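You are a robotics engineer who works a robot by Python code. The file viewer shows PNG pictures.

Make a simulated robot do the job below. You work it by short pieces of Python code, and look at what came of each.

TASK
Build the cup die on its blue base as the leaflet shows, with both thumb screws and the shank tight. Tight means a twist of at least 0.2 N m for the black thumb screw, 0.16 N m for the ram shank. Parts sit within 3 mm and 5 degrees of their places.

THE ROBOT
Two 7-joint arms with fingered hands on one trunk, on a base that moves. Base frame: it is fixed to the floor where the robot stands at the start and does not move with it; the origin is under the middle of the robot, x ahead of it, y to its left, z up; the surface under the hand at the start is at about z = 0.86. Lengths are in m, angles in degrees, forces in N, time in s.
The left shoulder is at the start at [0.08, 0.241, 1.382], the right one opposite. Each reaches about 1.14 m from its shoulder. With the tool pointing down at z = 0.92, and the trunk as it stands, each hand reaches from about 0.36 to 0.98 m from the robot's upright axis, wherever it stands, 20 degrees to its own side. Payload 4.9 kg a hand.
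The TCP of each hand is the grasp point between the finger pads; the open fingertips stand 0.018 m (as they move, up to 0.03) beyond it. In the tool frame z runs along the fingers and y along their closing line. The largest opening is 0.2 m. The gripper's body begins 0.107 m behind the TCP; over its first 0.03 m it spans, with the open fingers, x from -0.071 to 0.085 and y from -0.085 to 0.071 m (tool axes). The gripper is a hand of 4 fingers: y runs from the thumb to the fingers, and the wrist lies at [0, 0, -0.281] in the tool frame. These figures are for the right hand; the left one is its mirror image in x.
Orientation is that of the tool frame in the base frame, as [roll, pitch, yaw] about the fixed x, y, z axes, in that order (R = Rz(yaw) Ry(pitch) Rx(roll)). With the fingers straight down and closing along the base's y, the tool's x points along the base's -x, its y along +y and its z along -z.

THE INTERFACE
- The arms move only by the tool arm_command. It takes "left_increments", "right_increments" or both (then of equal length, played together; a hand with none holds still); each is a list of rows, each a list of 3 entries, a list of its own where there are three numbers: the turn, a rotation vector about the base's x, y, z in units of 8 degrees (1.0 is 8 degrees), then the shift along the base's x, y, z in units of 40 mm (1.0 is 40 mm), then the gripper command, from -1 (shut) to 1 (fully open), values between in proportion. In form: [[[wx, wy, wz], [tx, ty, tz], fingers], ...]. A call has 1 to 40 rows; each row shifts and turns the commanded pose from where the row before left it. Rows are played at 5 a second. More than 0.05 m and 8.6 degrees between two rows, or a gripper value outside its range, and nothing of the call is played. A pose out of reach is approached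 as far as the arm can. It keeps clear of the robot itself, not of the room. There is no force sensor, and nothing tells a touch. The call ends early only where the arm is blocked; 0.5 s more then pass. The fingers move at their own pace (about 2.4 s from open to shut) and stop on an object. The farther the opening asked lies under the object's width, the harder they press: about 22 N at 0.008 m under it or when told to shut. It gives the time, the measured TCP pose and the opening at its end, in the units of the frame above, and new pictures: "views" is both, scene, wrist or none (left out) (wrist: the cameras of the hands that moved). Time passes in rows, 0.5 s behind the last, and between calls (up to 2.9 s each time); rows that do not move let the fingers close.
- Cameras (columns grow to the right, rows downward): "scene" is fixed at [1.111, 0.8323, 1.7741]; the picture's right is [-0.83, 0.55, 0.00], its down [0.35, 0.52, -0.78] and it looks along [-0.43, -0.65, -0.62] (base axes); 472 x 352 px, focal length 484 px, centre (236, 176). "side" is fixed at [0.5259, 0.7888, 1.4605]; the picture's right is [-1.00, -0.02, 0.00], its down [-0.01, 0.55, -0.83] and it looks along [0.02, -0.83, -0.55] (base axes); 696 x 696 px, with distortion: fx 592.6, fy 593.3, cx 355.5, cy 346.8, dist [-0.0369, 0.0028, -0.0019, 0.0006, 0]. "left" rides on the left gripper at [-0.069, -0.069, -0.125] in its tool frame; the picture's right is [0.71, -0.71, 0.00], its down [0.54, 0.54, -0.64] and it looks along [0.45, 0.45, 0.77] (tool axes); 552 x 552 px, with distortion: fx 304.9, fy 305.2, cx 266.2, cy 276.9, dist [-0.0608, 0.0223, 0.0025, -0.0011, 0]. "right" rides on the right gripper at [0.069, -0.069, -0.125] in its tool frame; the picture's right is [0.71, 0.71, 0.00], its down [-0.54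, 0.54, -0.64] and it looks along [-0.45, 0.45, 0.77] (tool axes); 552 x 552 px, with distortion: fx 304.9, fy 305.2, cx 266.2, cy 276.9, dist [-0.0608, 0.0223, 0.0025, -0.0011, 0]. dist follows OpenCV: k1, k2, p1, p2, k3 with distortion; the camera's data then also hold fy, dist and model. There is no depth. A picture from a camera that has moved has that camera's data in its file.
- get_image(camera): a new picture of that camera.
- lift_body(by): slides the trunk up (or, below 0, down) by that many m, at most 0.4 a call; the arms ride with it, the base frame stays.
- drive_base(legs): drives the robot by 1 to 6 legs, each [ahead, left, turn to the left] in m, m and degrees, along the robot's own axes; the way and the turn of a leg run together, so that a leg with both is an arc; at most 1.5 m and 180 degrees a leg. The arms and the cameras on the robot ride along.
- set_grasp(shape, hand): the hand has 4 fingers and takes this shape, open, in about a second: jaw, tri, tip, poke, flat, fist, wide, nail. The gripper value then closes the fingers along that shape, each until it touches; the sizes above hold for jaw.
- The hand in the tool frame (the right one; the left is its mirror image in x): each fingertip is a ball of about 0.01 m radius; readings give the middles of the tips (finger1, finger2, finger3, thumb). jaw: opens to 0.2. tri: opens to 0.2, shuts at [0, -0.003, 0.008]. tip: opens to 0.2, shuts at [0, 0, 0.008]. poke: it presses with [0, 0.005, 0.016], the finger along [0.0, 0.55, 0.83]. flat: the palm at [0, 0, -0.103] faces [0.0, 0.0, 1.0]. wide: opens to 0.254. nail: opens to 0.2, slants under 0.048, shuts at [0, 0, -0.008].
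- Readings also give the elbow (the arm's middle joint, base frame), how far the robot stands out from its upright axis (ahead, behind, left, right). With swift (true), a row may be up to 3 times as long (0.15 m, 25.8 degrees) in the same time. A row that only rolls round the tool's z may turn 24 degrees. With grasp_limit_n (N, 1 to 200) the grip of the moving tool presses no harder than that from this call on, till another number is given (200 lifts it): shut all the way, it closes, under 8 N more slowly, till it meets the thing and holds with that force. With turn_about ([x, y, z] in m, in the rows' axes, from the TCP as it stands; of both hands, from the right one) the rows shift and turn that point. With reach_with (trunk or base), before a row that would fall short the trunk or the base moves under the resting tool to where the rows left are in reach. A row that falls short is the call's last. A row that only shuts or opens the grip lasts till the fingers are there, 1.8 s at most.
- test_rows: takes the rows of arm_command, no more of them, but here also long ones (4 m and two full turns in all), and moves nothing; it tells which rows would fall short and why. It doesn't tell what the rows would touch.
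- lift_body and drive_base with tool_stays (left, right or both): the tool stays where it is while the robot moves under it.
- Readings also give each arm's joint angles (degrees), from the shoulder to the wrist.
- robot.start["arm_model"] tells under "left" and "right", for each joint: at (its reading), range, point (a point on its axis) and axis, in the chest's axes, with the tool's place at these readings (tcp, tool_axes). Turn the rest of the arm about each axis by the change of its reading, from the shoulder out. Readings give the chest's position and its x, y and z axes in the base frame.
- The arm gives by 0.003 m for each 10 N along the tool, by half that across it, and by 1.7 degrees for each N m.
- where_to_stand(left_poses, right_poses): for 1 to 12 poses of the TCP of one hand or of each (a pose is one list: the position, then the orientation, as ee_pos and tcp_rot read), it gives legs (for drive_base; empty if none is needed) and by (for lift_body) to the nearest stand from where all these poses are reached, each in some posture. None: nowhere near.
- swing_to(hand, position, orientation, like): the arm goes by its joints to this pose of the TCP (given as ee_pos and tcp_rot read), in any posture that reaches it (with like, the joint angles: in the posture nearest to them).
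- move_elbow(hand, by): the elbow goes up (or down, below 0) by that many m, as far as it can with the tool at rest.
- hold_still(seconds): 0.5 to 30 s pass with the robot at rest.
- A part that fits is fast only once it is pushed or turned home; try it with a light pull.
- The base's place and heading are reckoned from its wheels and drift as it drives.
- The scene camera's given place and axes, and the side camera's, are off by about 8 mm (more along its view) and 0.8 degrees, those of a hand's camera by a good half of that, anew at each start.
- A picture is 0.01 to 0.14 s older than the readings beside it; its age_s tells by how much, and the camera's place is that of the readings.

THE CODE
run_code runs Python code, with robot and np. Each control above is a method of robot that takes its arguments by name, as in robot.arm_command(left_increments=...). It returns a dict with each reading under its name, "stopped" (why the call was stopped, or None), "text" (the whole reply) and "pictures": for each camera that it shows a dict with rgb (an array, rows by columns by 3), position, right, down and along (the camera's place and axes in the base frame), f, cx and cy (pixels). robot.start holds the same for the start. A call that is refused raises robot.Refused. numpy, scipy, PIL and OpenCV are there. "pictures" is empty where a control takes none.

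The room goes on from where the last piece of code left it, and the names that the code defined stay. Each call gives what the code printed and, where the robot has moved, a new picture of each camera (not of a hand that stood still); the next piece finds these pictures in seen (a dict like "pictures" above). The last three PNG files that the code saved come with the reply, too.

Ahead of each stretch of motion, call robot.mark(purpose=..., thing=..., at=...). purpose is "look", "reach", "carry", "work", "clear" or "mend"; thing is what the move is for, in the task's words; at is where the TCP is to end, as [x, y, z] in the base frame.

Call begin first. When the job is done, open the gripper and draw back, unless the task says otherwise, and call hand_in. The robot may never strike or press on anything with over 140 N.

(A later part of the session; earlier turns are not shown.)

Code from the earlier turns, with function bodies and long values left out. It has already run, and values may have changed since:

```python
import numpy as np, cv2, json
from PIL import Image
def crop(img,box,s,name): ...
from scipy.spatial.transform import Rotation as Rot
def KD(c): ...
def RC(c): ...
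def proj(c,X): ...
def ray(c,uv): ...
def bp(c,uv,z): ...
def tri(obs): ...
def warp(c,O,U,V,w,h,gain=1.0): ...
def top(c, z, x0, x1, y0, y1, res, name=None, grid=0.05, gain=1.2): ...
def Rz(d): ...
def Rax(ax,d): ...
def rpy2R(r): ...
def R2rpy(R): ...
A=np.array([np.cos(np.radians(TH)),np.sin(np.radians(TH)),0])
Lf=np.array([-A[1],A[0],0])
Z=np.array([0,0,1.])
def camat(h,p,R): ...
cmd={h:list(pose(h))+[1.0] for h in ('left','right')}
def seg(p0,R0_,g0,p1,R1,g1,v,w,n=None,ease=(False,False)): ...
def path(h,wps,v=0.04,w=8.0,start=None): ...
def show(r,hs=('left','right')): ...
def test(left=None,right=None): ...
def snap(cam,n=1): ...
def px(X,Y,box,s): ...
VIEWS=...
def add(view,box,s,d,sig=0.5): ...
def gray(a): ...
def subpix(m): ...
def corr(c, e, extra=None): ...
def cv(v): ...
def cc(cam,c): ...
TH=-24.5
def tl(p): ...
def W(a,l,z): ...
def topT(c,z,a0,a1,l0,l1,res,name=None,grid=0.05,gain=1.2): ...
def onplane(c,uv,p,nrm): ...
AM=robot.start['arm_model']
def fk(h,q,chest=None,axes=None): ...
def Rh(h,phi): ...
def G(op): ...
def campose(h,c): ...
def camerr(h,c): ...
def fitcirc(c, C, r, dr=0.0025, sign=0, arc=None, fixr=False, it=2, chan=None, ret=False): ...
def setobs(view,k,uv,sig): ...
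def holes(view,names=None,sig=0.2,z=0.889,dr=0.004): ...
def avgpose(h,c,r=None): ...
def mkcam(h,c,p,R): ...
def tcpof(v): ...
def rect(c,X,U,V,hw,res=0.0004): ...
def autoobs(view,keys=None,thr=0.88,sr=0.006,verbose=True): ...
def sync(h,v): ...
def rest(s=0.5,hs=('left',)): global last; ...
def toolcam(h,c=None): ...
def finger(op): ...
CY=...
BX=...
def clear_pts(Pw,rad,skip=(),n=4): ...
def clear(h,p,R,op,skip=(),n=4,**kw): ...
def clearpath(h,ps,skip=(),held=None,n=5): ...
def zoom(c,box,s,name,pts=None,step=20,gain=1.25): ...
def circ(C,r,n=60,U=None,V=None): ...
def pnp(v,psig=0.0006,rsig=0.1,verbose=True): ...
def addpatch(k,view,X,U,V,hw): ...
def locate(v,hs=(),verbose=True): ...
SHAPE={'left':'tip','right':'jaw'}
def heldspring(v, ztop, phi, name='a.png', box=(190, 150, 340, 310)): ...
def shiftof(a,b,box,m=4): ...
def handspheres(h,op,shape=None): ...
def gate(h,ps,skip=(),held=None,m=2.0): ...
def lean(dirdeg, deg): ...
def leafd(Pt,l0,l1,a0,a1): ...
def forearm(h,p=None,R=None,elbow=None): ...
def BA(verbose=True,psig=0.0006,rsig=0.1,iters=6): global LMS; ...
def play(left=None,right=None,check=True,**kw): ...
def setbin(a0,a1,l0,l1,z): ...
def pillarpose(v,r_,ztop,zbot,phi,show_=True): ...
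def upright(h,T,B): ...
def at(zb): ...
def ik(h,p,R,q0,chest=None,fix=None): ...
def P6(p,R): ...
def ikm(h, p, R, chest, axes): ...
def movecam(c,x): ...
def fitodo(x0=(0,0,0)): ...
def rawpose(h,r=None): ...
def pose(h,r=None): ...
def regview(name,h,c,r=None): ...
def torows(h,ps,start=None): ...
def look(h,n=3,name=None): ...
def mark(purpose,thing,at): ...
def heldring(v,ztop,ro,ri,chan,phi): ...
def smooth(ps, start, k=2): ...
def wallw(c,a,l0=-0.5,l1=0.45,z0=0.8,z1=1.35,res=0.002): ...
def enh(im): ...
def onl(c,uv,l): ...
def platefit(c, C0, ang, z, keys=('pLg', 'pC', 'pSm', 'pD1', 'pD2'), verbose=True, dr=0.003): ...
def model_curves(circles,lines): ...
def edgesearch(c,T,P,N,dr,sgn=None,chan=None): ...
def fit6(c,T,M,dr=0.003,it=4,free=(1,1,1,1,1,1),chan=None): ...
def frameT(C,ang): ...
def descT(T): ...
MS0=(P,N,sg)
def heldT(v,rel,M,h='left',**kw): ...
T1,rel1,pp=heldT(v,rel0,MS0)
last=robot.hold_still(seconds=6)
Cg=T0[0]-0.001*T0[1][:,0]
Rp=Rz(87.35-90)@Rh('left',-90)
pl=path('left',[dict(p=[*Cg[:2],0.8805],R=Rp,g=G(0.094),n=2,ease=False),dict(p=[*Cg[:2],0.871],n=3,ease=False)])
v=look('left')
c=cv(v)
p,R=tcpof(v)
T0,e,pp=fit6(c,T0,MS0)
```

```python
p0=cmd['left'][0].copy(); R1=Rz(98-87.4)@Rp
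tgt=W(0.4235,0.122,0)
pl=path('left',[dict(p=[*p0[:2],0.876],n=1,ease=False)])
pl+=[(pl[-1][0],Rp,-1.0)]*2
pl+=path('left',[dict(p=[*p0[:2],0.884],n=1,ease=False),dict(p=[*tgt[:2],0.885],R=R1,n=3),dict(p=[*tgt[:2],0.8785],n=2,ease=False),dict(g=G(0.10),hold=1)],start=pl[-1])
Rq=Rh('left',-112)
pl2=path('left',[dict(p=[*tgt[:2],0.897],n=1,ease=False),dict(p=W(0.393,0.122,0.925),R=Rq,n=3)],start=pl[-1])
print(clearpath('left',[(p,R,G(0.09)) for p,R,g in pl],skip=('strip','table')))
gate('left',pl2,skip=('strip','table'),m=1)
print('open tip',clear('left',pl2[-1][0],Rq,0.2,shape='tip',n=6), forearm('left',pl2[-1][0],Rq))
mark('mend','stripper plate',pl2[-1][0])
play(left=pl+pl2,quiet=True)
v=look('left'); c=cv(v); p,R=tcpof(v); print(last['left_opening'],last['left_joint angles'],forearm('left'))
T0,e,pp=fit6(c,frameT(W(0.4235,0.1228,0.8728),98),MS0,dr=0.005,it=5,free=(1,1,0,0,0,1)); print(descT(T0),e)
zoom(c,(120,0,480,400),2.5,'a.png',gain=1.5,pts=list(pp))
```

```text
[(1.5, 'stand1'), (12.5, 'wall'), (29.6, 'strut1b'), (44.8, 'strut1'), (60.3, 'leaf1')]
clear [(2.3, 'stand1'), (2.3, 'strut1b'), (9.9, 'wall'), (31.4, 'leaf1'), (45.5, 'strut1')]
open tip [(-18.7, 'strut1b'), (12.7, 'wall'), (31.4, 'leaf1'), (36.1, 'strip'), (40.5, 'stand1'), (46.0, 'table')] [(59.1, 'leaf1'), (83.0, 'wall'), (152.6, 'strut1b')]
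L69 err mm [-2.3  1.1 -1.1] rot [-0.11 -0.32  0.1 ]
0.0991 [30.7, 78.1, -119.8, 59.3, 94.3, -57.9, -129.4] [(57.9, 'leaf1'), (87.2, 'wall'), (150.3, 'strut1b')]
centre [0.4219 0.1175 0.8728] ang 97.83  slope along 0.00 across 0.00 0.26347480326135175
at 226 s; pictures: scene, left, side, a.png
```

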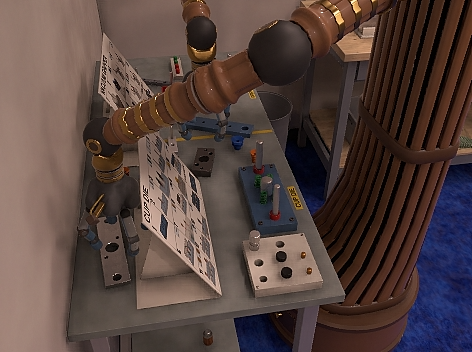

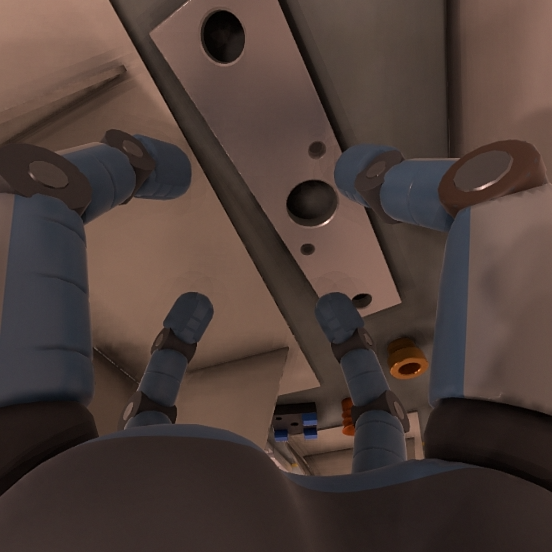

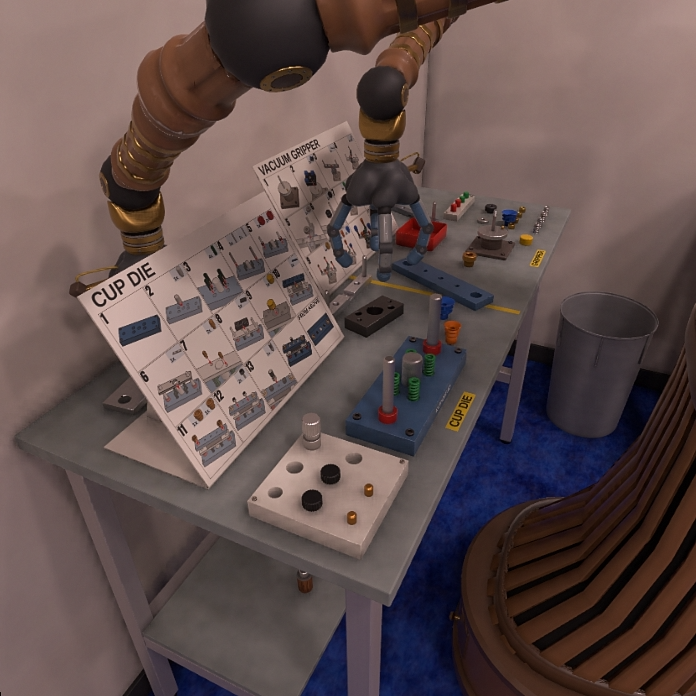

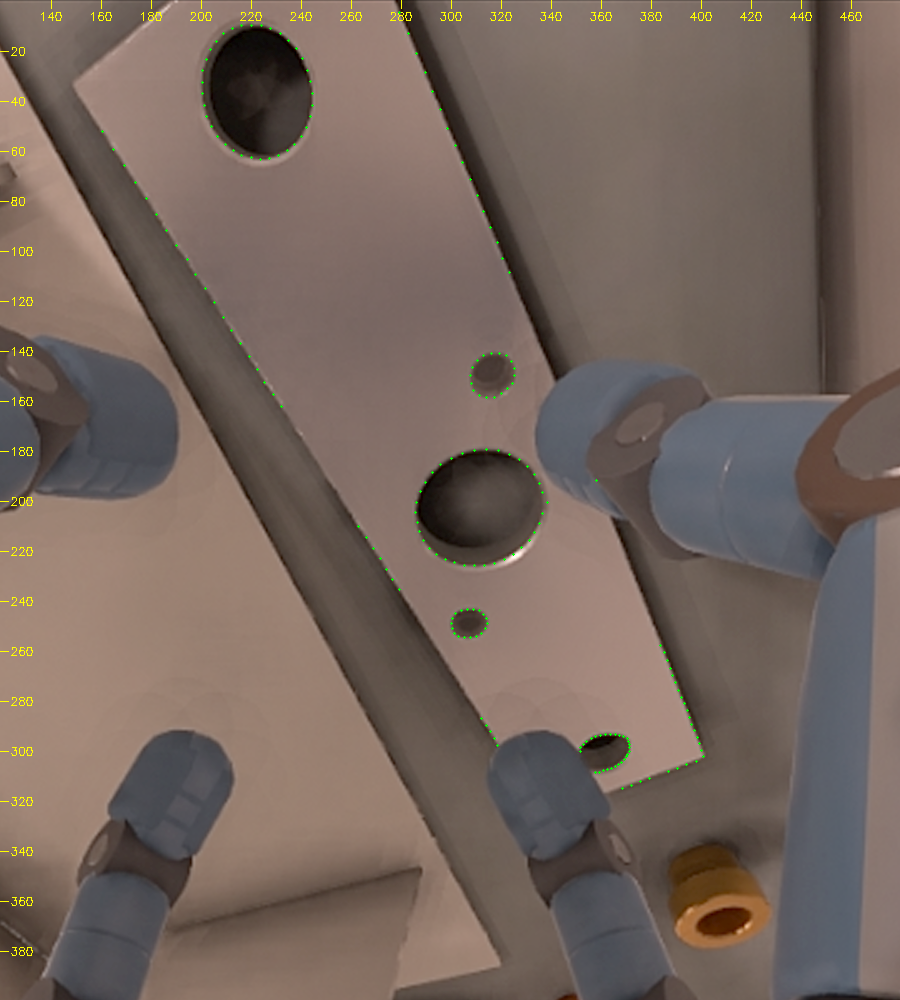

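```python
zoom(c,(0,20,200,180),5,'a.png',gain=1.6)
sc=cc('scene',snap('scene',6))
print('foot',tl(bp(c,(123,72),0.866)),tl(bp(sc,(140.3,278.5),0.866)))
print('foot r',tl(bp(c,(288,347),0.866)))
lS=tl(bp(c,(123,72),0.866))[1]
for uv in ((140.3,278.5),(145,260),(150,243),(151.5,238)): print(onl(sc,uv,lS))
```

```text
foot [0.3538 0.2232 0.866 ] [0.3545 0.2253 0.866 ]
foot r [ 0.3567 -0.0246  0.866 ]
[0.3547 0.2232 0.8635]
[0.3369 0.2232 0.9253]
[0.32   0.2232 0.9785]
[0.3152 0.2232 0.9936]
at 226 s; pictures: a.png
```

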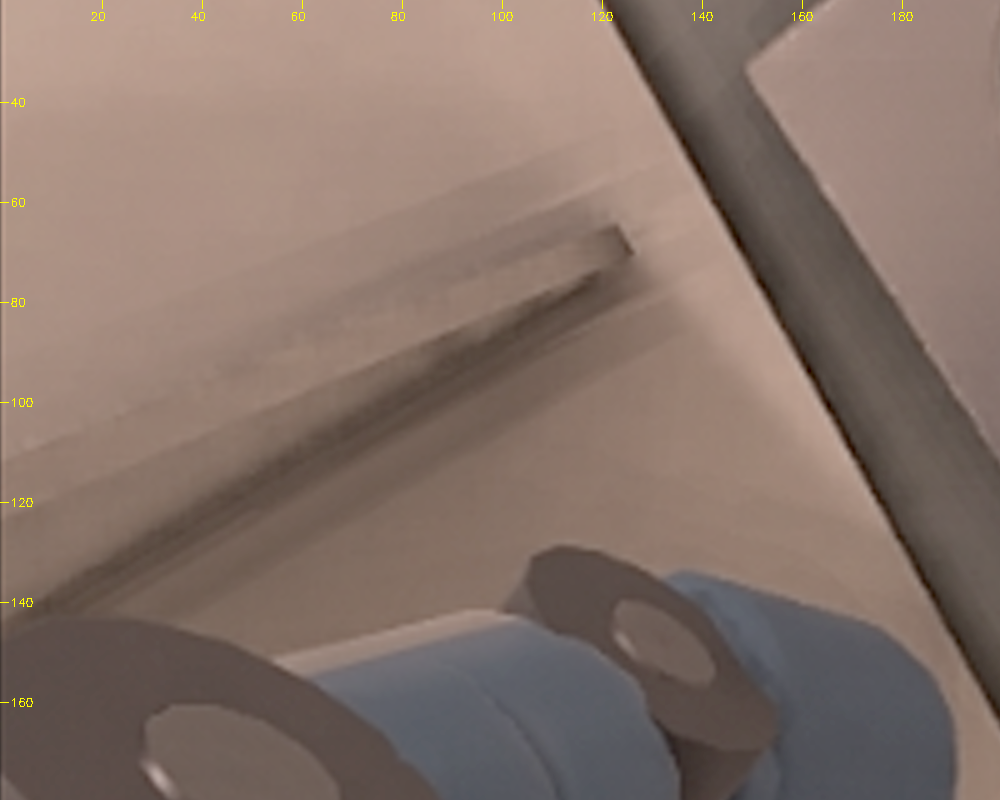

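```python
for k in ('strut1','strut1b'): BX.pop(k,None)
for nm,l_ in (('sA',-0.0255),('sB',0.2255)):
    for i,z in enumerate(np.arange(0.86,1.06,0.025)):
        a1=0.357-0.303*(z-0.8635); BX['%s%d'%(nm,i)]=((a1+0.25)/2,l_,(a1-0.25)/2,0.003,0,z,z+0.025)
BX['strip']=(0.4219,0.1175,0.029,0.12,7.83,0.8605,0.873)
cl=clear('left',p,R,0.2,shape='tip',n=6); print(cl)
assert cl[0][0]>2
mark('reach','stripper plate',p)
last=robot.set_grasp(shape='tip',hand='left'); cmd['left'][2]=1.0; SHAPE['left']='tip'
print(last['left_fingertips'],last['left_opening'])
v=look('left'); c=cv(v); Image.fromarray(c['rgb'].astype(np.uint8)).save('a.png')
```

```text
[(-3.3, 'sB3'), (2.7, 'sB4'), (7.2, 'sB2'), (15.1, 'sB5'), (15.2, 'wall'), (22.6, 'sB1')]
Traceback (most recent call last):
  File "code106", line 7, in <module>
    assert cl[0][0]>2
           ^^^^^^^^^^
AssertionError
at 226 s; pictures: none, as the robot has not moved
```

```python
for phi,da,dz in ((-118,0,0),(-118,0,0.015),(-112,0.004,0.04),(-120,0,0.01)):
    print(phi,da,dz,clear('left',p+da*A+dz*Z,Rh('left',phi),0.2,shape='tip',n=3),clear('left',p+da*A+dz*Z,Rh('left',phi),0.2,shape='tip',n=30,skip=[k for k in BX if k!='wall']+list(CY))[0])
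sync('left',v)
pl=path('left',[dict(p=p+0.015*Z,R=Rh('left',-118),g=G(0.13),n=2,ease=False)])
mark('reach','stripper plate',pl[-1][0])
play(left=pl,quiet=True)
last=robot.set_grasp(shape='tip',hand='left'); cmd['left'][2]=1.0; SHAPE['left']='tip'
print(last['left_fingertips'],last['left_opening'],last['left_joint angles'])
v=look('left'); c=cv(v); p,R=tcpof(v); print(clear('left',p,R,0.2))
T0,e,pp=fit6(c,T0,MS0,dr=0.003,it=4,free=(1,1,0,0,0,1)); print(descT(T0),e)
```

```text
-118 0 0 [(8.8, 'sB3'), (11.1, 'wall'), (12.8, 'sB2')] (11.1, 'wall')
-118 0 0.015 [(11.1, 'wall'), (12.6, 'sB3'), (15.4, 'sB4')] (11.1, 'wall')
-112 0.004 0.04 [(8.6, 'sB4'), (11.0, 'wall'), (13.3, 'leaf1')] (11.0, 'wall')
-120 0 0.01 [(10.0, 'wall'), (14.6, 'sB3'), (19.6, 'sB4')] (10.0, 'wall')
[[-0.1377, 0.0002, -0.007], [0.0003, 0.1087, 0.0077], [0.1422, -0.0003, -0.0102], [-0.0006, -0.109, 0.0091]] 0.1973 [31.2, 79.1, -118.8, 60.6, 94.5, -59.7, -135.2]
L70 err mm [-0.2 -0.   0.6] rot [ 0.13  0.25 -0.02]
[(11.2, 'wall'), (13.0, 'sB3'), (15.4, 'sB4'), (21.0, 'leaf1')]
centre [0.4216 0.1181 0.8728] ang 97.79  slope along 0.00 across 0.00 0.29570539885390273
at 228 s; pictures: scene, left, side
```

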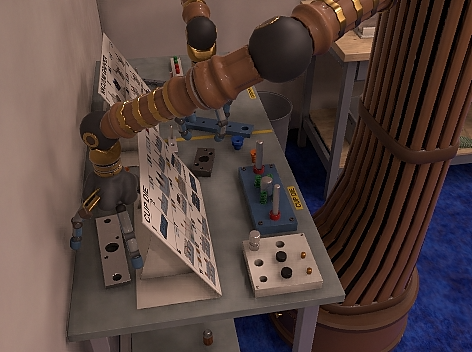

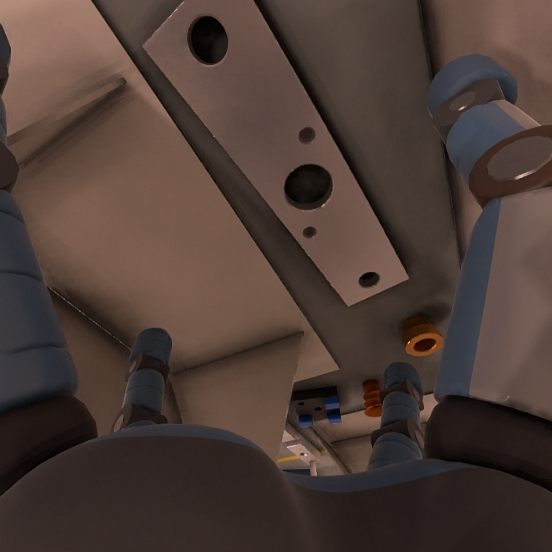

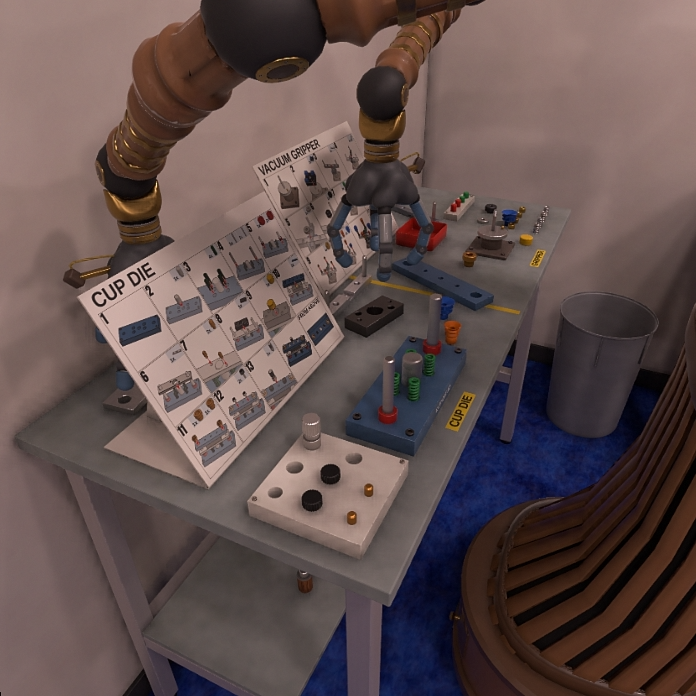

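```python
sync('left',v)
Cg=T0[0]-0.001*T0[1][:,0]; Rp=Rh('left',-112.7)
pl=path('left',[dict(g=G(0.12),hold=1),dict(p=[*Cg[:2],0.899],R=Rp,g=G(0.073),n=3)])
gate('left',pl[1:],m=3)
print(clear('left',np.array([*Cg[:2],0.8793]),Rp,0.068,n=7),forearm('left',np.array([*Cg[:2],0.8793]),Rp))
mark('reach','stripper plate',pl[-1][0])
play(left=pl,quiet=True)
v=look('left'); c=cv(v); p,R=tcpof(v); print(last['left_opening'],last['left_fingertips'],last['left_joint angles'],forearm('left'))
T0,e,pp=fit6(c,T0,MS0,dr=0.003,it=4,free=(1,1,1,0,0,1)); print(descT(T0),e)
for t in last['left_fingertips']: print(np.round(T0[1].T@(p+R@np.array(t)-T0[0])*1000,1))
zoom(c,(100,0,460,400),2.5,'a.png',gain=1.5,pts=list(pp))
```

```text
clear [(8.0, 'wall'), (10.8, 'sB2'), (10.8, 'sB3'), (11.7, 'sB1'), (13.4, 'strip')]
[(0.3, 'table'), (2.8, 'strip'), (3.0, 'stand1'), (9.4, 'sB0'), (9.4, 'wall'), (9.6, 'sB1'), (17.0, 'sB2')] [(41.0, 'leaf1'), (54.3, 'wall'), (113.4, 'sB8')]
L71 err mm [ 1.5 -0.6  1.4] rot [0.11 0.07 0.16]
0.0719 [[-0.144, -0.0012, -0.0123], [0.0, 0.0437, 0.0077], [0.1441, 0.0003, -0.012], [-0.0001, -0.0441, 0.0074]] [23.6, 73.7, -117.5, 44.1, 98.0, -59.2, -138.4] [(51.8, 'wall'), (52.4, 'leaf1'), (127.3, 'sB8')]
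centre [0.4227 0.1177 0.8741] ang 97.74  slope along 0.00 across 0.00 0.1408819984265378
[138.2  35.   38.9]
[-12.4  41.9  18.7]
[-140.8  -36.7   38.1]
[ 10.  -43.   18.9]
at 231 s; pictures: scene, left, side, a.png
```

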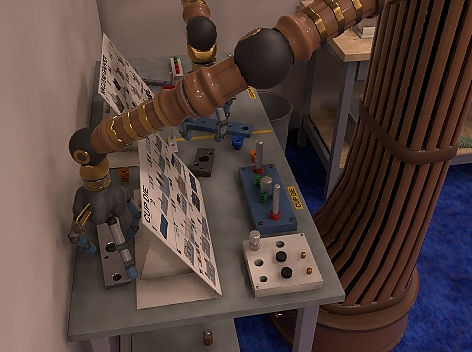

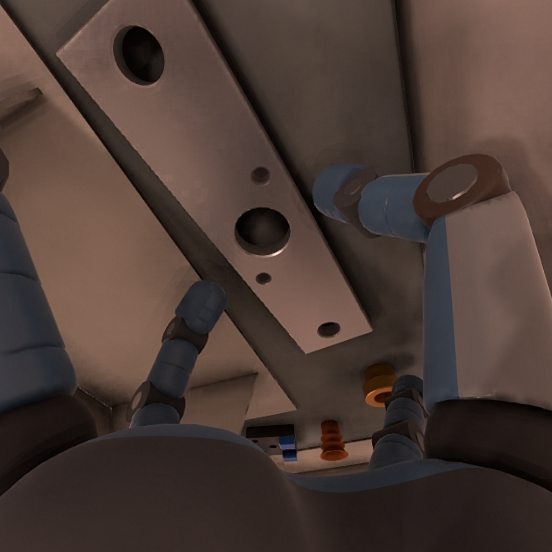

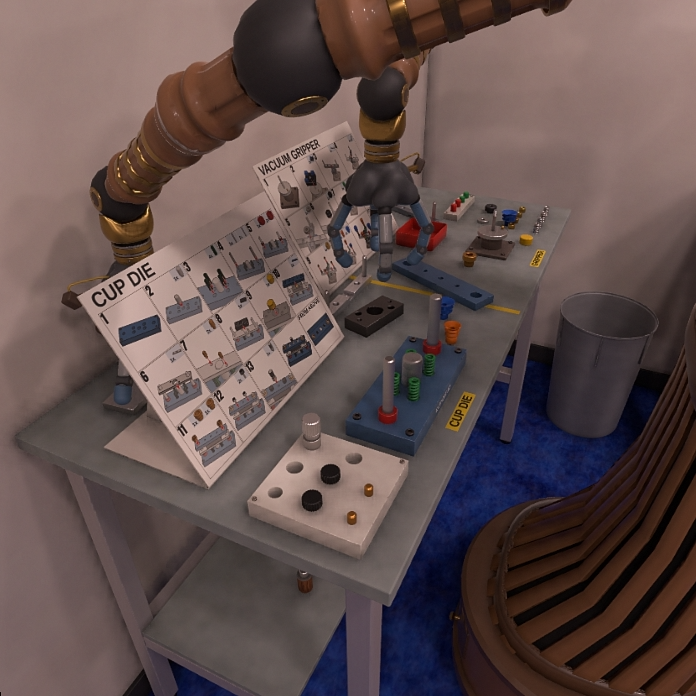

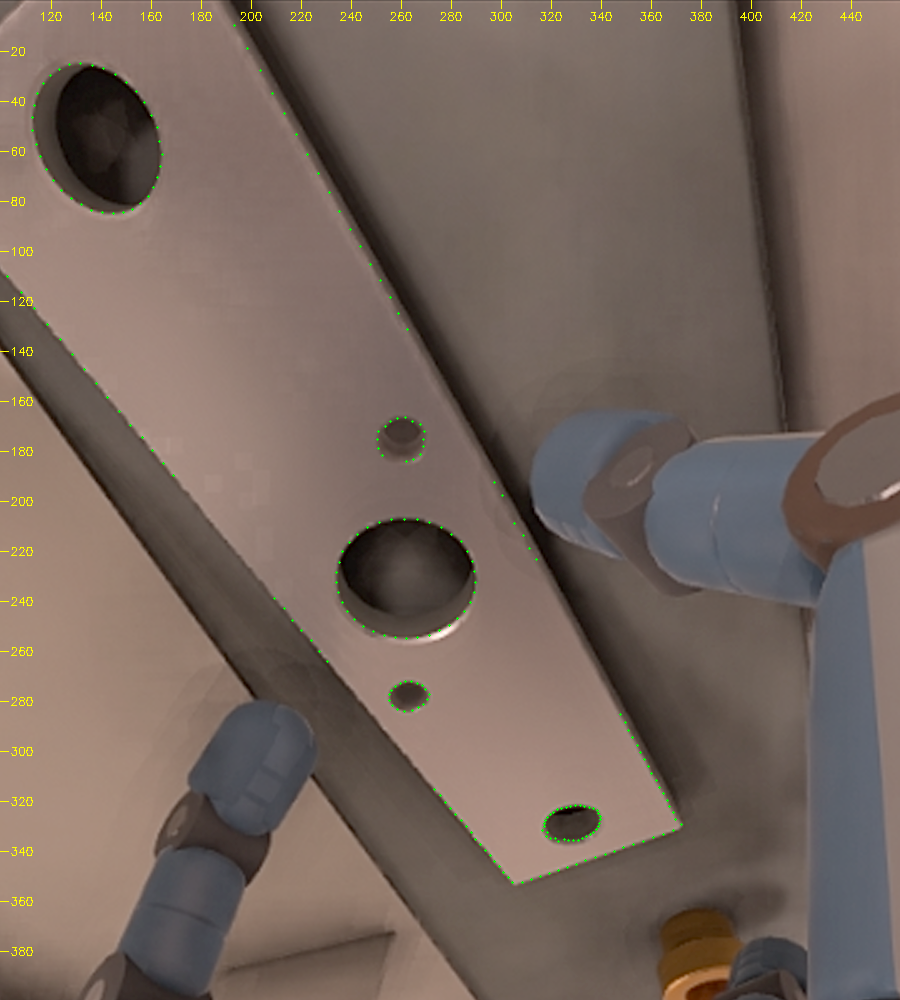

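```python
sync('left',v); Cg=T0[0]-0.001*T0[1][:,0]; zt=p[2]-0.0198
pl=path('left',[dict(p=[*Cg[:2],zt+0.002],R=Rp,g=G(0.067),n=3,ease=False),dict(p=[*Cg[:2],zt-0.0045],n=2,ease=False)])
pl+=[(pl[-1][0],Rp,-1.0)]*2
mark('reach','stripper plate',[*Cg[:2],zt])
play(left=pl,quiet=True,grasp_limit_n=200)
v=look('left'); c=cv(v); p,R=tcpof(v); print(last['left_opening'],last['left_fingertips'])
T0,e,pp=fit6(c,T0,MS0); print(descT(T0),e)
for t in last['left_fingertips']: print(np.round(T0[1].T@(p+R@np.array(t)-T0[0])*1000,1))
rel0=(R.T@(T0[0]-p),R.T@T0[1])
zoom(c,(150,100,400,400),3,'b.png',gain=1.5)
pl=path('left',[dict(p=[*Cg[:2],zt+0.003],n=1,ease=False),dict(p=[*Cg[:2],zt+0.022],n=2,ease=False)])
mark('carry','stripper plate',pl[-1][0])
play(left=pl,quiet=True)
v=look('left'); T1,rel1,pp=heldT(v,rel0,MS0); print(last['left_opening'],last['left_fingertips'])
zoom(cv(v),(100,0,460,400),2.5,'a.png',gain=1.5,pts=list(pp))
```

```text
L72 err mm [ 0.4 -0.1  2.4] rot [-0.19 -0.17 -0.41]
0.0592 [[-0.142, 0.0001, -0.0099], [-0.0004, 0.0386, 0.0069], [0.1453, 0.0001, -0.0119], [0.0, -0.0378, 0.0079]]
centre [0.4229 0.1173 0.8716] ang 97.71  slope along -0.03 across 0.20 0.15842000575070792
[136.9  34.7  16.4]
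[-9.8 37.3 -0.2]
[-141.6  -35.6   19.4]
[  8.5 -36.9  -0.7]
L73 err mm [-0.1  1.   0.8] rot [-0.19 -0.17 -0.37]
centre [0.423  0.1189 0.8981] ang 96.30  slope along 1.98 across 1.30 fit 0.65 in tool [-1.1 -0.7  5.4] moved [-0.3 -0.7 -1.6] [ 1.08 -2.02 -1.42]
0.0442 [[-0.127, -0.0004, 0.0016], [0.0, 0.0082, -0.0067], [0.1212, -0.0001, 0.004], [-0.0005, -0.015, -0.0016]]
at 235 s; pictures: scene, left, side, b.png, a.png
```

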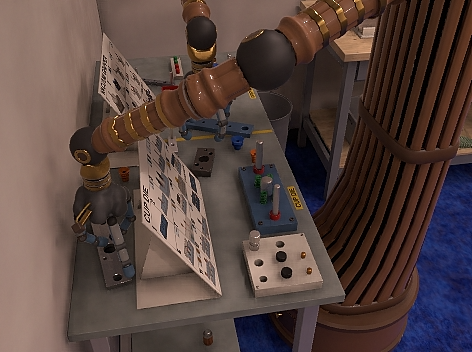

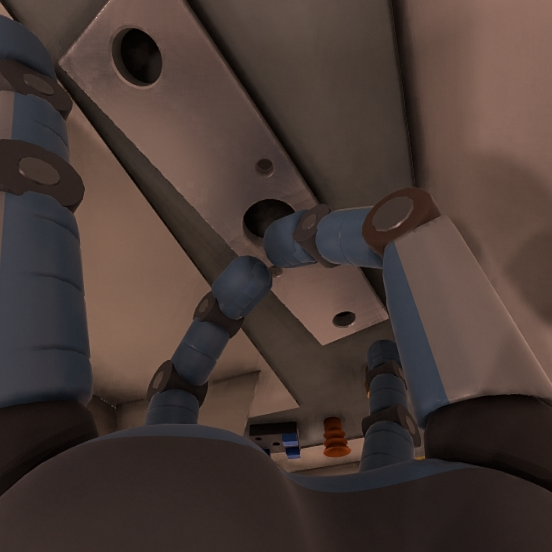

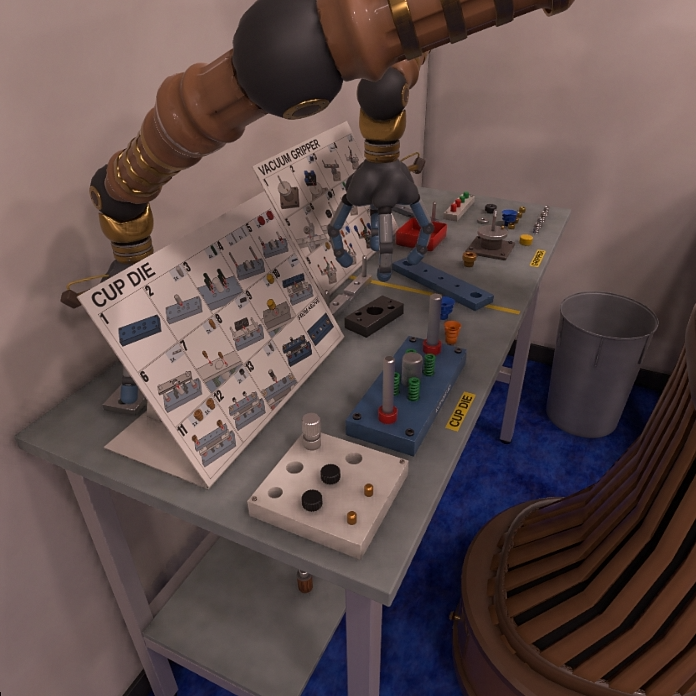

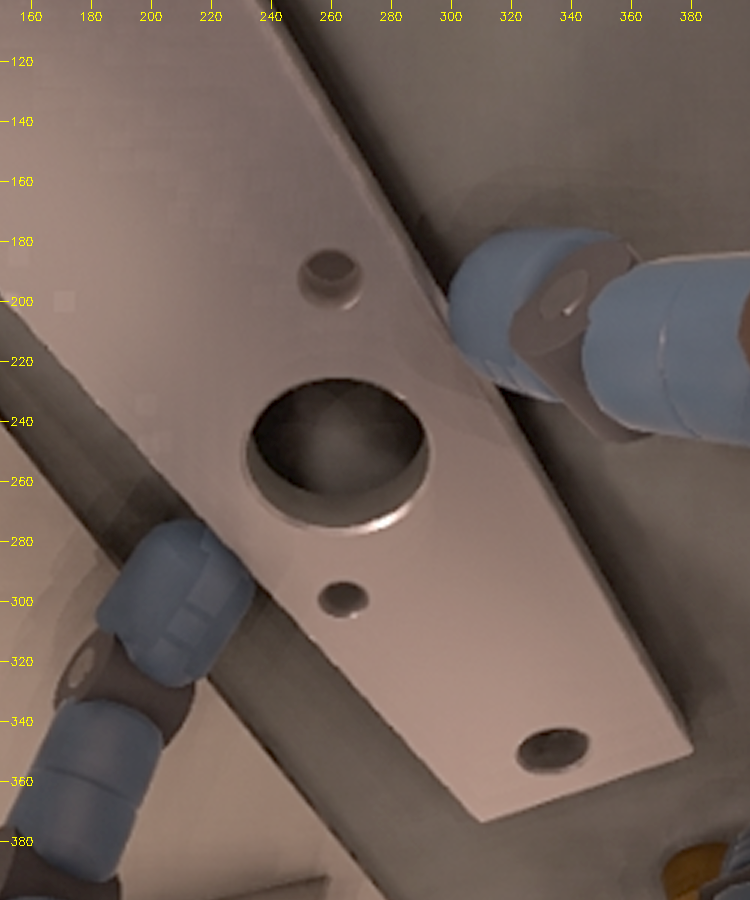

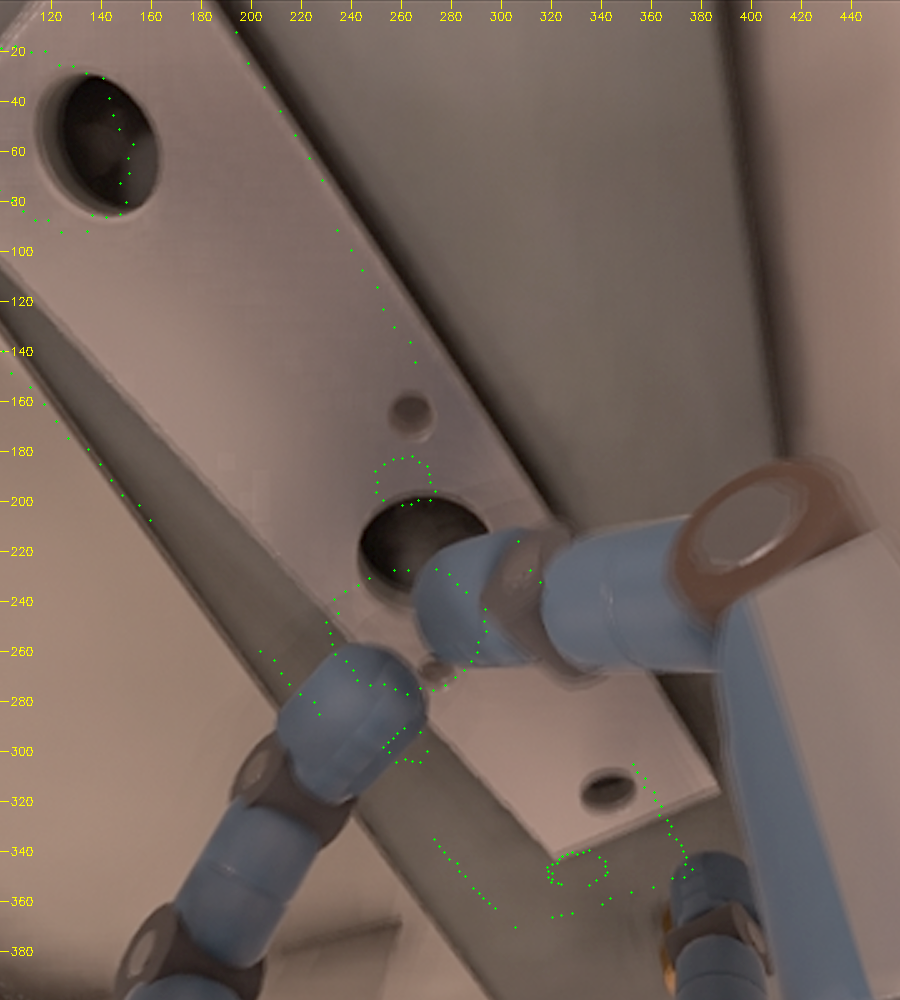

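```python
v=look('left'); c=cv(v); p,R=tcpof(v)
T0,e,pp=fit6(c,frameT(W(0.427,0.119,0.872),98),MS0,dr=0.006,it=6,free=(1,1,0,0,0,1)); print(descT(T0),e)
zoom(c,(100,0,460,400),2.5,'a.png',gain=1.5,pts=list(pp))
# thickness from the centre hole's far wall in the lifted view
c65=cv('L65'); p65,R65=tcpof('L65'); T65=(p65+R65@rel1[0],R65@rel1[1]) if False else None
Tl,e,_=fit6(c65,frameT(W(0.4241,0.0987,0.9067),89.27),MS0)
for th in (0.008,0.009,0.010,0.011,0.012): print(th,np.round(proj(c65,Tl[0]+Tl[1]@np.array([-0.0164,0,-th])),1),end='; ')
g=c65['rgb'].astype(float).mean(2)[255:285,258:264].mean(1); print('\n',[(255+i,int(x)) for i,x in enumerate(g)])
ch=np.array(last['chest position']); ax=np.array(last['chest axes']).T
for dz in (0,-0.12,-0.18,-0.25):
  for nm,pp_,R_ in (('start',W(0.427,0.10,0.88),Rh('left',-90)),('mid',W(0.43,0.22,0.88),Rh('left',-90)),('end',W(0.43,0.31,0.88),Rh('left',-90)),('grasp',W(0.425,0.398,0.873),lean(-90,5)@Rh('left',-90))):
    ch2=ch+[0,0,dz]; q,e,m=ikm('left',pp_,R_,ch2,ax); _,_,pts=fk('left',q,ch2,ax)
    print(dz,nm,np.round(q),round(e,1),round(m),'elbow',tl(pts[3]),forearm('left',pp_,R_,pts[3])[:2])
print(AM['left']['range'])
```

```text
L74 err mm [0.3 1.  1.1] rot [-0.16 -0.17 -0.39]
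centre [0.4274 0.1185 0.872 ] ang 101.72  slope along 0.00 across 0.00 0.570052608694485
0.008 [260.3 270.4]; 0.009 [260.3 269.4]; 0.01 [260.4 268.3]; 0.011 [260.4 267.3]; 0.012 [260.4 266.2]; 
 [(255, 20), (256, 20), (257, 20), (258, 20), (259, 20), (260, 19), (261, 19), (262, 17), (263, 17), (264, 17), (265, 17), (266, 16), (267, 15), (268, 44), (269, 62), (270, 60), (271, 59), (272, 59), (273, 60), (274, 60), (275, 61), (276, 61), (277, 62), (278, 61), (279, 83), (280, 117), (281, 115), (282, 104), (283, 102), (284, 102)]
0 start [  20.   66. -101.   35.   84.  -64. -119.] 0.0 33 elbow [0.0597 0.1598 1.3443] [(31.7, 'leaf1'), (49.0, 'wall')]
0 mid [  18.   66. -107.   14.  100.  -63. -141.] 0.7 12 elbow [0.0641 0.1429 1.343 ] [(32.6, 'leaf1'), (46.0, 'wall')]
0 end [  22.   67. -118.   11.  113.  -60. -149.] 15.5 9 elbow [0.0544 0.1748 1.344 ] [(32.1, 'leaf1'), (46.0, 'wall')]
0 grasp [  27.   66. -103.   11.   92.  -59. -150.] 29.5 9 elbow [0.0422 0.2027 1.3422] [(29.4, 'leaf1'), (51.0, 'wall')]
-0.12 start [  30.   72.  -96.   56.   79.  -75. -110.] 0.0 40 elbow [0.0509 0.233  1.2747] [(17.3, 'leaf1'), (49.0, 'wall')]
-0.12 mid [  35.   73.  -95.   48.   80.  -75. -123.] 0.0 40 elbow [0.0343 0.2637 1.2776] [(17.5, 'leaf1'), (46.0, 'wall')]
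-0.12 end [  34.   73.  -94.   35.   83.  -74. -136.] 0.0 33 elbow [0.0356 0.2637 1.2811] [(18.3, 'leaf1'), (46.0, 'wall')]
-0.12 grasp [  27.   74. -109.   13.   99.  -69. -150.] 1.1 11 elbow [0.0602 0.2187 1.281 ] [(18.5, 'leaf1'), (51.0, 'wall')]
-0.18 start [  32.   75.  -93.   61.   79.  -80. -107.] 0.0 35 elbow [0.049  0.2518 1.2398] [(8.9, 'leaf1'), (49.0, 'wall')]
-0.18 mid [  37.   76.  -93.   54.   80.  -79. -120.] 0.0 36 elbow [0.0287 0.2856 1.2434] [(9.7, 'leaf1'), (46.0, 'wall')]
-0.18 end [  38.   76.  -92.   44.   82.  -79. -132.] 0.0 36 elbow [0.0247 0.2931 1.2479] [(10.9, 'leaf1'), (46.0, 'wall')]
-0.18 grasp [  37.   78.  -97.   32.   84.  -75. -141.] 0.0 30 elbow [0.0326 0.2845 1.2542] [(20.5, 'leaf1'), (51.0, 'wall')]
-0.25 start [  34.   81.  -94.   66.   84.  -83. -105.] 0.0 32 elbow [0.051  0.267  1.2147] [(2.3, 'leaf1'), (49.0, 'wall')]
-0.25 mid [  39.   81.  -93.   59.   84.  -83. -118.] 0.0 32 elbow [0.027  0.3025 1.2146] [(2.1, 'leaf1'), (46.0, 'wall')]
-0.25 end [  41.   81.  -92.   50.   84.  -83. -129.] 0.0 32 elbow [0.0187 0.3133 1.2154] [(2.5, 'leaf1'), (46.0, 'wall')]
-0.25 grasp [  41.   82.  -94.   41.   82.  -81. -137.] 0.0 34 elbow [0.0197 0.3125 1.2173] [(18.2, 'leaf1'), (51.0, 'wall')]
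[[-107.0, 107.0], [-66.0, 124.0], [-147.0, 147.0], [2.0, 147.0], [-164.0, 164.0], [-115.0, 115.0], [-172.0, 172.0]]
at 235 s; pictures: a.png
```

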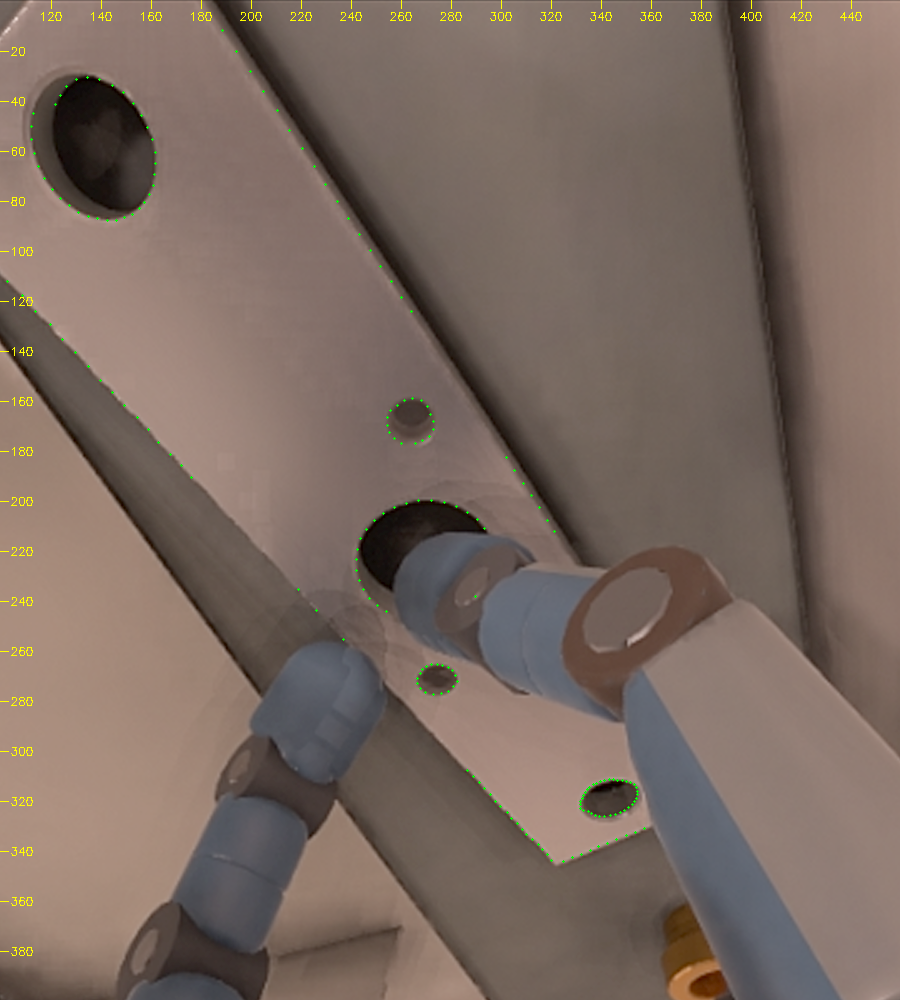

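```python
sc=cc('scene',snap('scene',4)); cs=cc('side',snap('side',4))
o1=topT(sc,0.0,-1.0,0.3,-0.6,0.9,0.003,None,grid=0.2,gain=1.8); o2=topT(cs,0.0,-1.0,0.3,-0.6,0.9,0.003,None,grid=0.2,gain=1.8)
def circ_on(o,a,l,r):
    cv2.circle(o,(int((0.9-l)/0.003),int((0.3-a)/0.003)),int(r/0.003),(0,255,0),1)
rb=tl([0,0,0]); print(rb)
for o in (o1,o2): circ_on(o,rb[0],rb[1],0.3); circ_on(o,rb[0],rb[1]+0.22,0.3)
Image.fromarray(np.hstack([o1,o2])).save('a.png')
# which hand views saw that floor
best=[]
for k,(h,c_) in VIEWS.items():
    if h not in('left','right'): continue
    u=proj(cv(k),W(-0.41,0.3,0.0))
    if np.all(np.isfinite(u)) and 0<u[0]<552 and 0<u[1]<420: best.append((k,np.round(u).tolist()))
print(best)
```

```text
[-0.3953 -0.2103  0.    ]
[('L0', [302.0, 184.0]), ('R0', [458.0, 123.0]), ('L14', [422.0, 65.0]), ('L15', [426.0, 68.0]), ('L45', [129.0, 63.0]), ('R57', [437.0, 171.0]), ('L69', [13.0, 124.0]), ('L70', [38.0, 147.0]), ('L71', [4.0, 130.0]), ('L73', [4.0, 133.0]), ('L74', [4.0, 133.0])]
at 235 s; pictures: a.png
```

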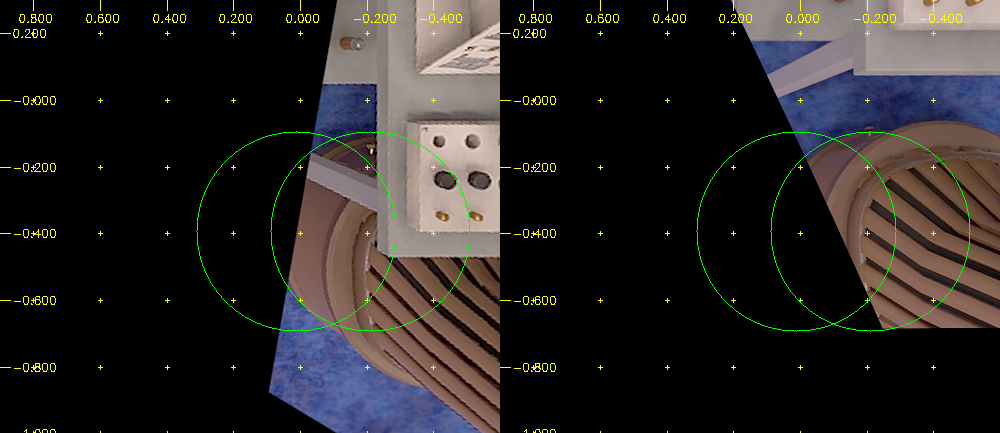

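```python
print(TH)
outs=[]
for k in ('L0','R0','L14','L45'):
    c_=cv(k); im=np.clip(c_['rgb'].astype(float)*1.5,0,255).astype(np.uint8).copy()
    for t in np.radians(np.arange(0,360,4)):
        u=proj(c_,W(rb[0]+0.3*np.cos(t),rb[1]+0.22+0.3*np.sin(t),0.0))
        if np.all(np.isfinite(u)) and abs(u).max()<2000: cv2.circle(im,(int(u[0]),int(u[1])),1,(0,255,0),-1)
    outs.append(im)
Image.fromarray(np.vstack([np.hstack(outs[:2]),np.hstack(outs[2:])])).save('a.png')
```

```text
-24.5
at 235 s; pictures: a.png
```

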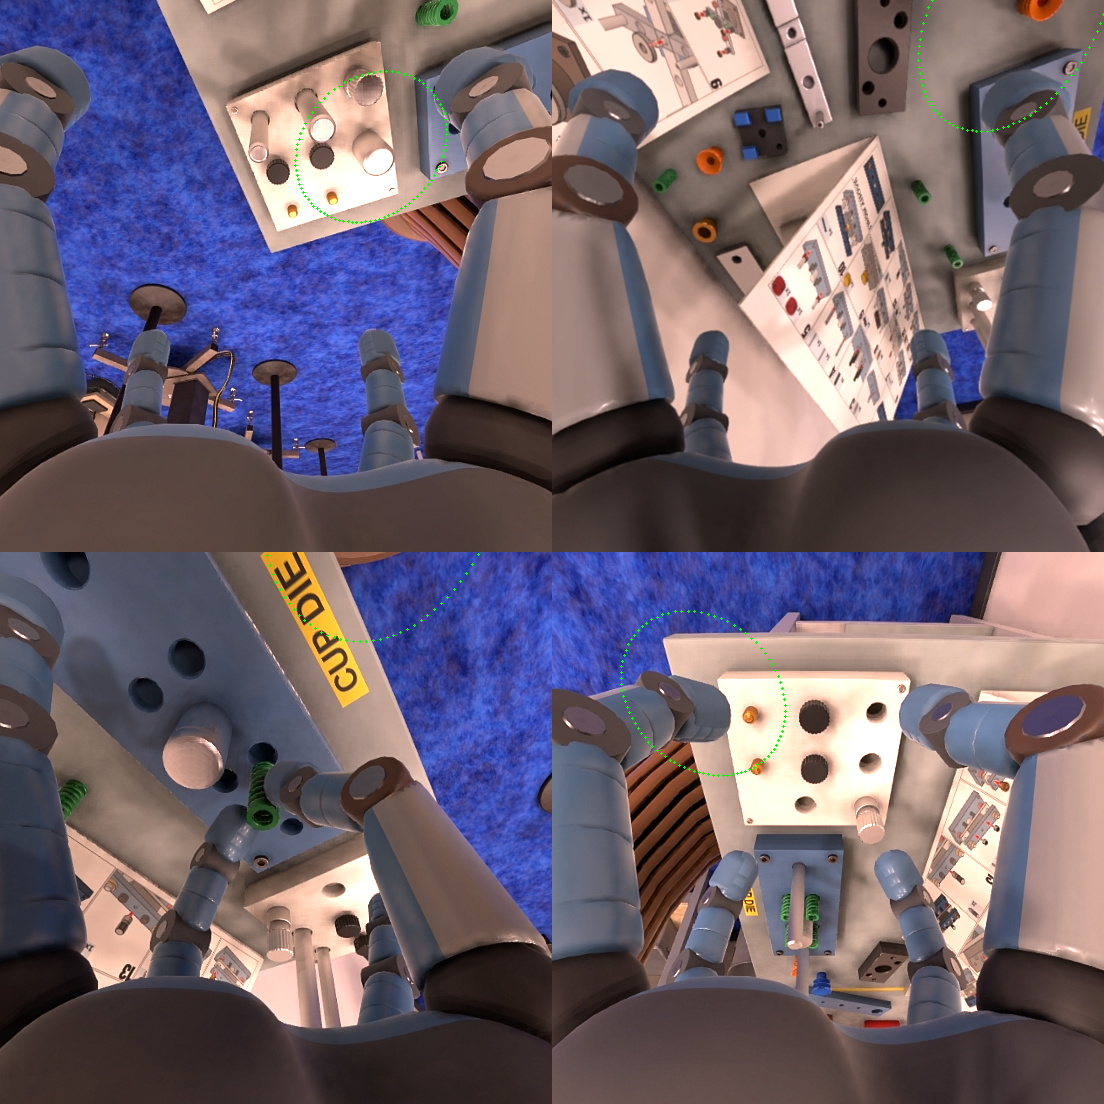

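```python
ch2=ch+0.24*Lf-0.003*A
for nm,h,pp_,R_ in (('now','left',p,R),('start','left',W(0.43,0.10,0.88),Rh('left',-90)),('end','left',W(0.43,0.31,0.88),Rh('left',-90)),('grasp','left',W(0.425,0.398,0.873),lean(-90,5)@Rh('left',-90)),
   ('over','left',W(0.25,0.3,1.0),Rh('left',0)),('place','left',W(0,-0.058,1.05),Rh('left',90)),('place','left',W(0,-0.058,0.93),Rh('left',90)),('dowel','left',W(-0.036,0.294,0.91),Rh('left',-90)),('dowel hi','left',W(-0.036,0.244,1.03),Rh('left',-90)),('shank hi','left',W(0.0,0.0,1.1),Rh('left',0)),
   ('die','right',W(0.15,-0.1975,0.89),Rh('right',74.5)),('dpl','right',W(0,0,1.05),Rh('right',90)),('pad','right',W(-0.04,-0.703,0.88),Rh('right',0)),('top','right',W(0.08,-0.398,0.88),Rh('right',0)),('B1','right',W(0.462,-0.073,0.89),lean(180,15)@Rh('right',0)),('B1','left',W(0.462,-0.073,0.89),lean(180,15)@Rh('left',0))):
    q,e,m=ikm(h,pp_,R_,ch2,ax); _,_,pts=fk(h,q,ch2,ax)
    print(nm,h,np.round(q),round(e,1),round(m),forearm(h,pp_,R_,pts[3])[:2])
```

```text
now left [   4.   65.  -93.   35.   77.  -68. -127.] 0.0 33 [(49.1, 'leaf1'), (54.0, 'wall')]
start left [  -9.   65. -101.   13.   95.  -63. -115.] 1.2 11 [(32.4, 'leaf1'), (46.0, 'wall')]
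end left [  17.   65.  -99.   33.   84.  -65. -119.] 0.0 31 [(33.9, 'leaf1'), (46.0, 'wall')]
grasp left [  20.   66. -103.   30.   83.  -64. -122.] 0.0 28 [(51.0, 'wall'), (52.8, 'leaf1')]
over left [  48.   73. -107.   97.   71.  -76.    6.] 0.0 39 [(128.9, 'leaf1'), (165.6, 'sB8')]
place left [  13.   68. -104.  118.   64.  -89.  151.] 0.0 26 [(272.5, 'sB8'), (280.8, 'leaf1')]
place left [  13.   61. -113.  108.   55.  -80.  147.] 0.0 34 [(172.6, 'pR'), (194.4, 'pL')]
dowel left [  77.   61. -133.  128.   41.  -80.  -71.] 0.0 14 [(227.9, 'pL'), (245.0, 'd1')]
dowel hi left [  65.   69. -122.  140.   52.  -88.  -56.] 0.0 7 [(300.4, 'pL'), (321.8, 'sB8')]
shank hi left [  19.   76. -105.  127.   70.  -87.   62.] 0.0 20 [(323.2, 'sB8'), (326.6, 'leaf1')]
die right [  61.   64. -120.  106.   55.  -73.  -59.] 0.0 27 [(149.4, 'leaf1'), (155.8, 'strut2')]
dpl right [  36.   73. -114.  133.   61.  -85.  -30.] 0.0 14 [(297.5, 'pR'), (302.2, 'pL')]
pad right [ 102.   82. -132.   88.   81.  -48.  -49.] 0.0 5 [(180.1, 'grpin'), (220.4, 'gr')]
top right [  84.   72. -128.  109.   57.  -63.   -3.] 0.0 19 [(191.8, 'strut2'), (239.0, 'topp')]
B1 right [ 23.  62. -97.  56.  58. -59.   2.] 0.0 50 [(16.7, 'leaf1'), (82.8, 'sA8')]
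B1 left [-23.  63. -70.  11.  55. -53.  -9.] 13.5 9 [(16.6, 'leaf1'), (66.6, 'sA8')]
at 235 s; pictures: none, as the robot has not moved
```

```python
sync('left',v)
BX['strip']=(0.4274,0.1185,0.029,0.12,11.7,0.8605,0.8715)
pl=path('left',[dict(p=W(0.394,0.12,0.945),R=Rh('left',-119),g=G(0.06),n=3)])
gate('left',pl,m=3)
mark('mend','stripper plate',pl[-1][0])
play(left=pl,quiet=True)
before={h:pose(h) for h in ('left','right')}
last=robot.drive_base(legs=[[0.0115,0.21,0]],tool_stays='both'); print(last['stopped']); print(last['text'])
for h in ('left','right'):
    p_,R_=pose(h); print(h,np.round((tl(p_)-tl(before[h][0]))*1000,1),np.round(np.degrees(Rot.from_matrix(R_@before[h][1].T).as_rotvec()),2))
```

```text
clear [(12.5, 'sB1'), (14.3, 'sB0'), (16.0, 'sB2'), (16.0, 'strip'), (16.4, 'sB3')]
None
time: 241.9
left_ee_pos: [0.8539, -0.032, 0.9436]
left_tcp_rot: [-179.9, 0.2, -98.6]
left_opening: 0.06
left_shape: tip
left_fingertips: [[-0.1463, -0.0004, -0.0131], [-0.0001, 0.0401, 0.0075], [0.1451, 0.0001, -0.0131], [0.0001, -0.0403, 0.0074]]
left_joint angles: [13.9, 78.2, -117.1, 58.9, 93.2, -60.7, -119.9]
left_elbow: [0.6799, 0.2923, 1.4291]
right_ee_pos: [0.4939, -0.2148, 1.0013]
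right_tcp_rot: [179.8, 0.0, -175.5]
right_opening: 0.0995
right_shape: jaw
right_fingertips: [[0.0592, 0.0, 0.0085], [0.0003, 0.0584, 0.0075], [-0.0596, -0.0008, 0.0083], [0.0003, -0.0598, 0.0082]]
right_joint angles: [50.7, 87.3, -124.3, 119.3, 68.9, -61.9, -41.4]
right_elbow: [0.241, -0.4766, 1.4917]
trunk travel left (down, up): [-0.555, 0.285]
robot x, y, heading: [0.0911, 0.1926, -21.6]
stands out: [0.886, 0.3, 0.4, 0.652]
chest position: [0.0957, 0.189, 1.536]
chest axes: [[0.9294, -0.3691, -0.0052], [0.3692, 0.9294, 0.001], [0.0044, -0.0029, 1.0]]
left [ 1.3 -4.3 -0.7] [ 0.1  -0.01 -0.2 ]
right [ 1.2 -1.9 -0.9] [ 0.01 -0.1  -0.3 ]
at 242 s; pictures: scene, left, side
```

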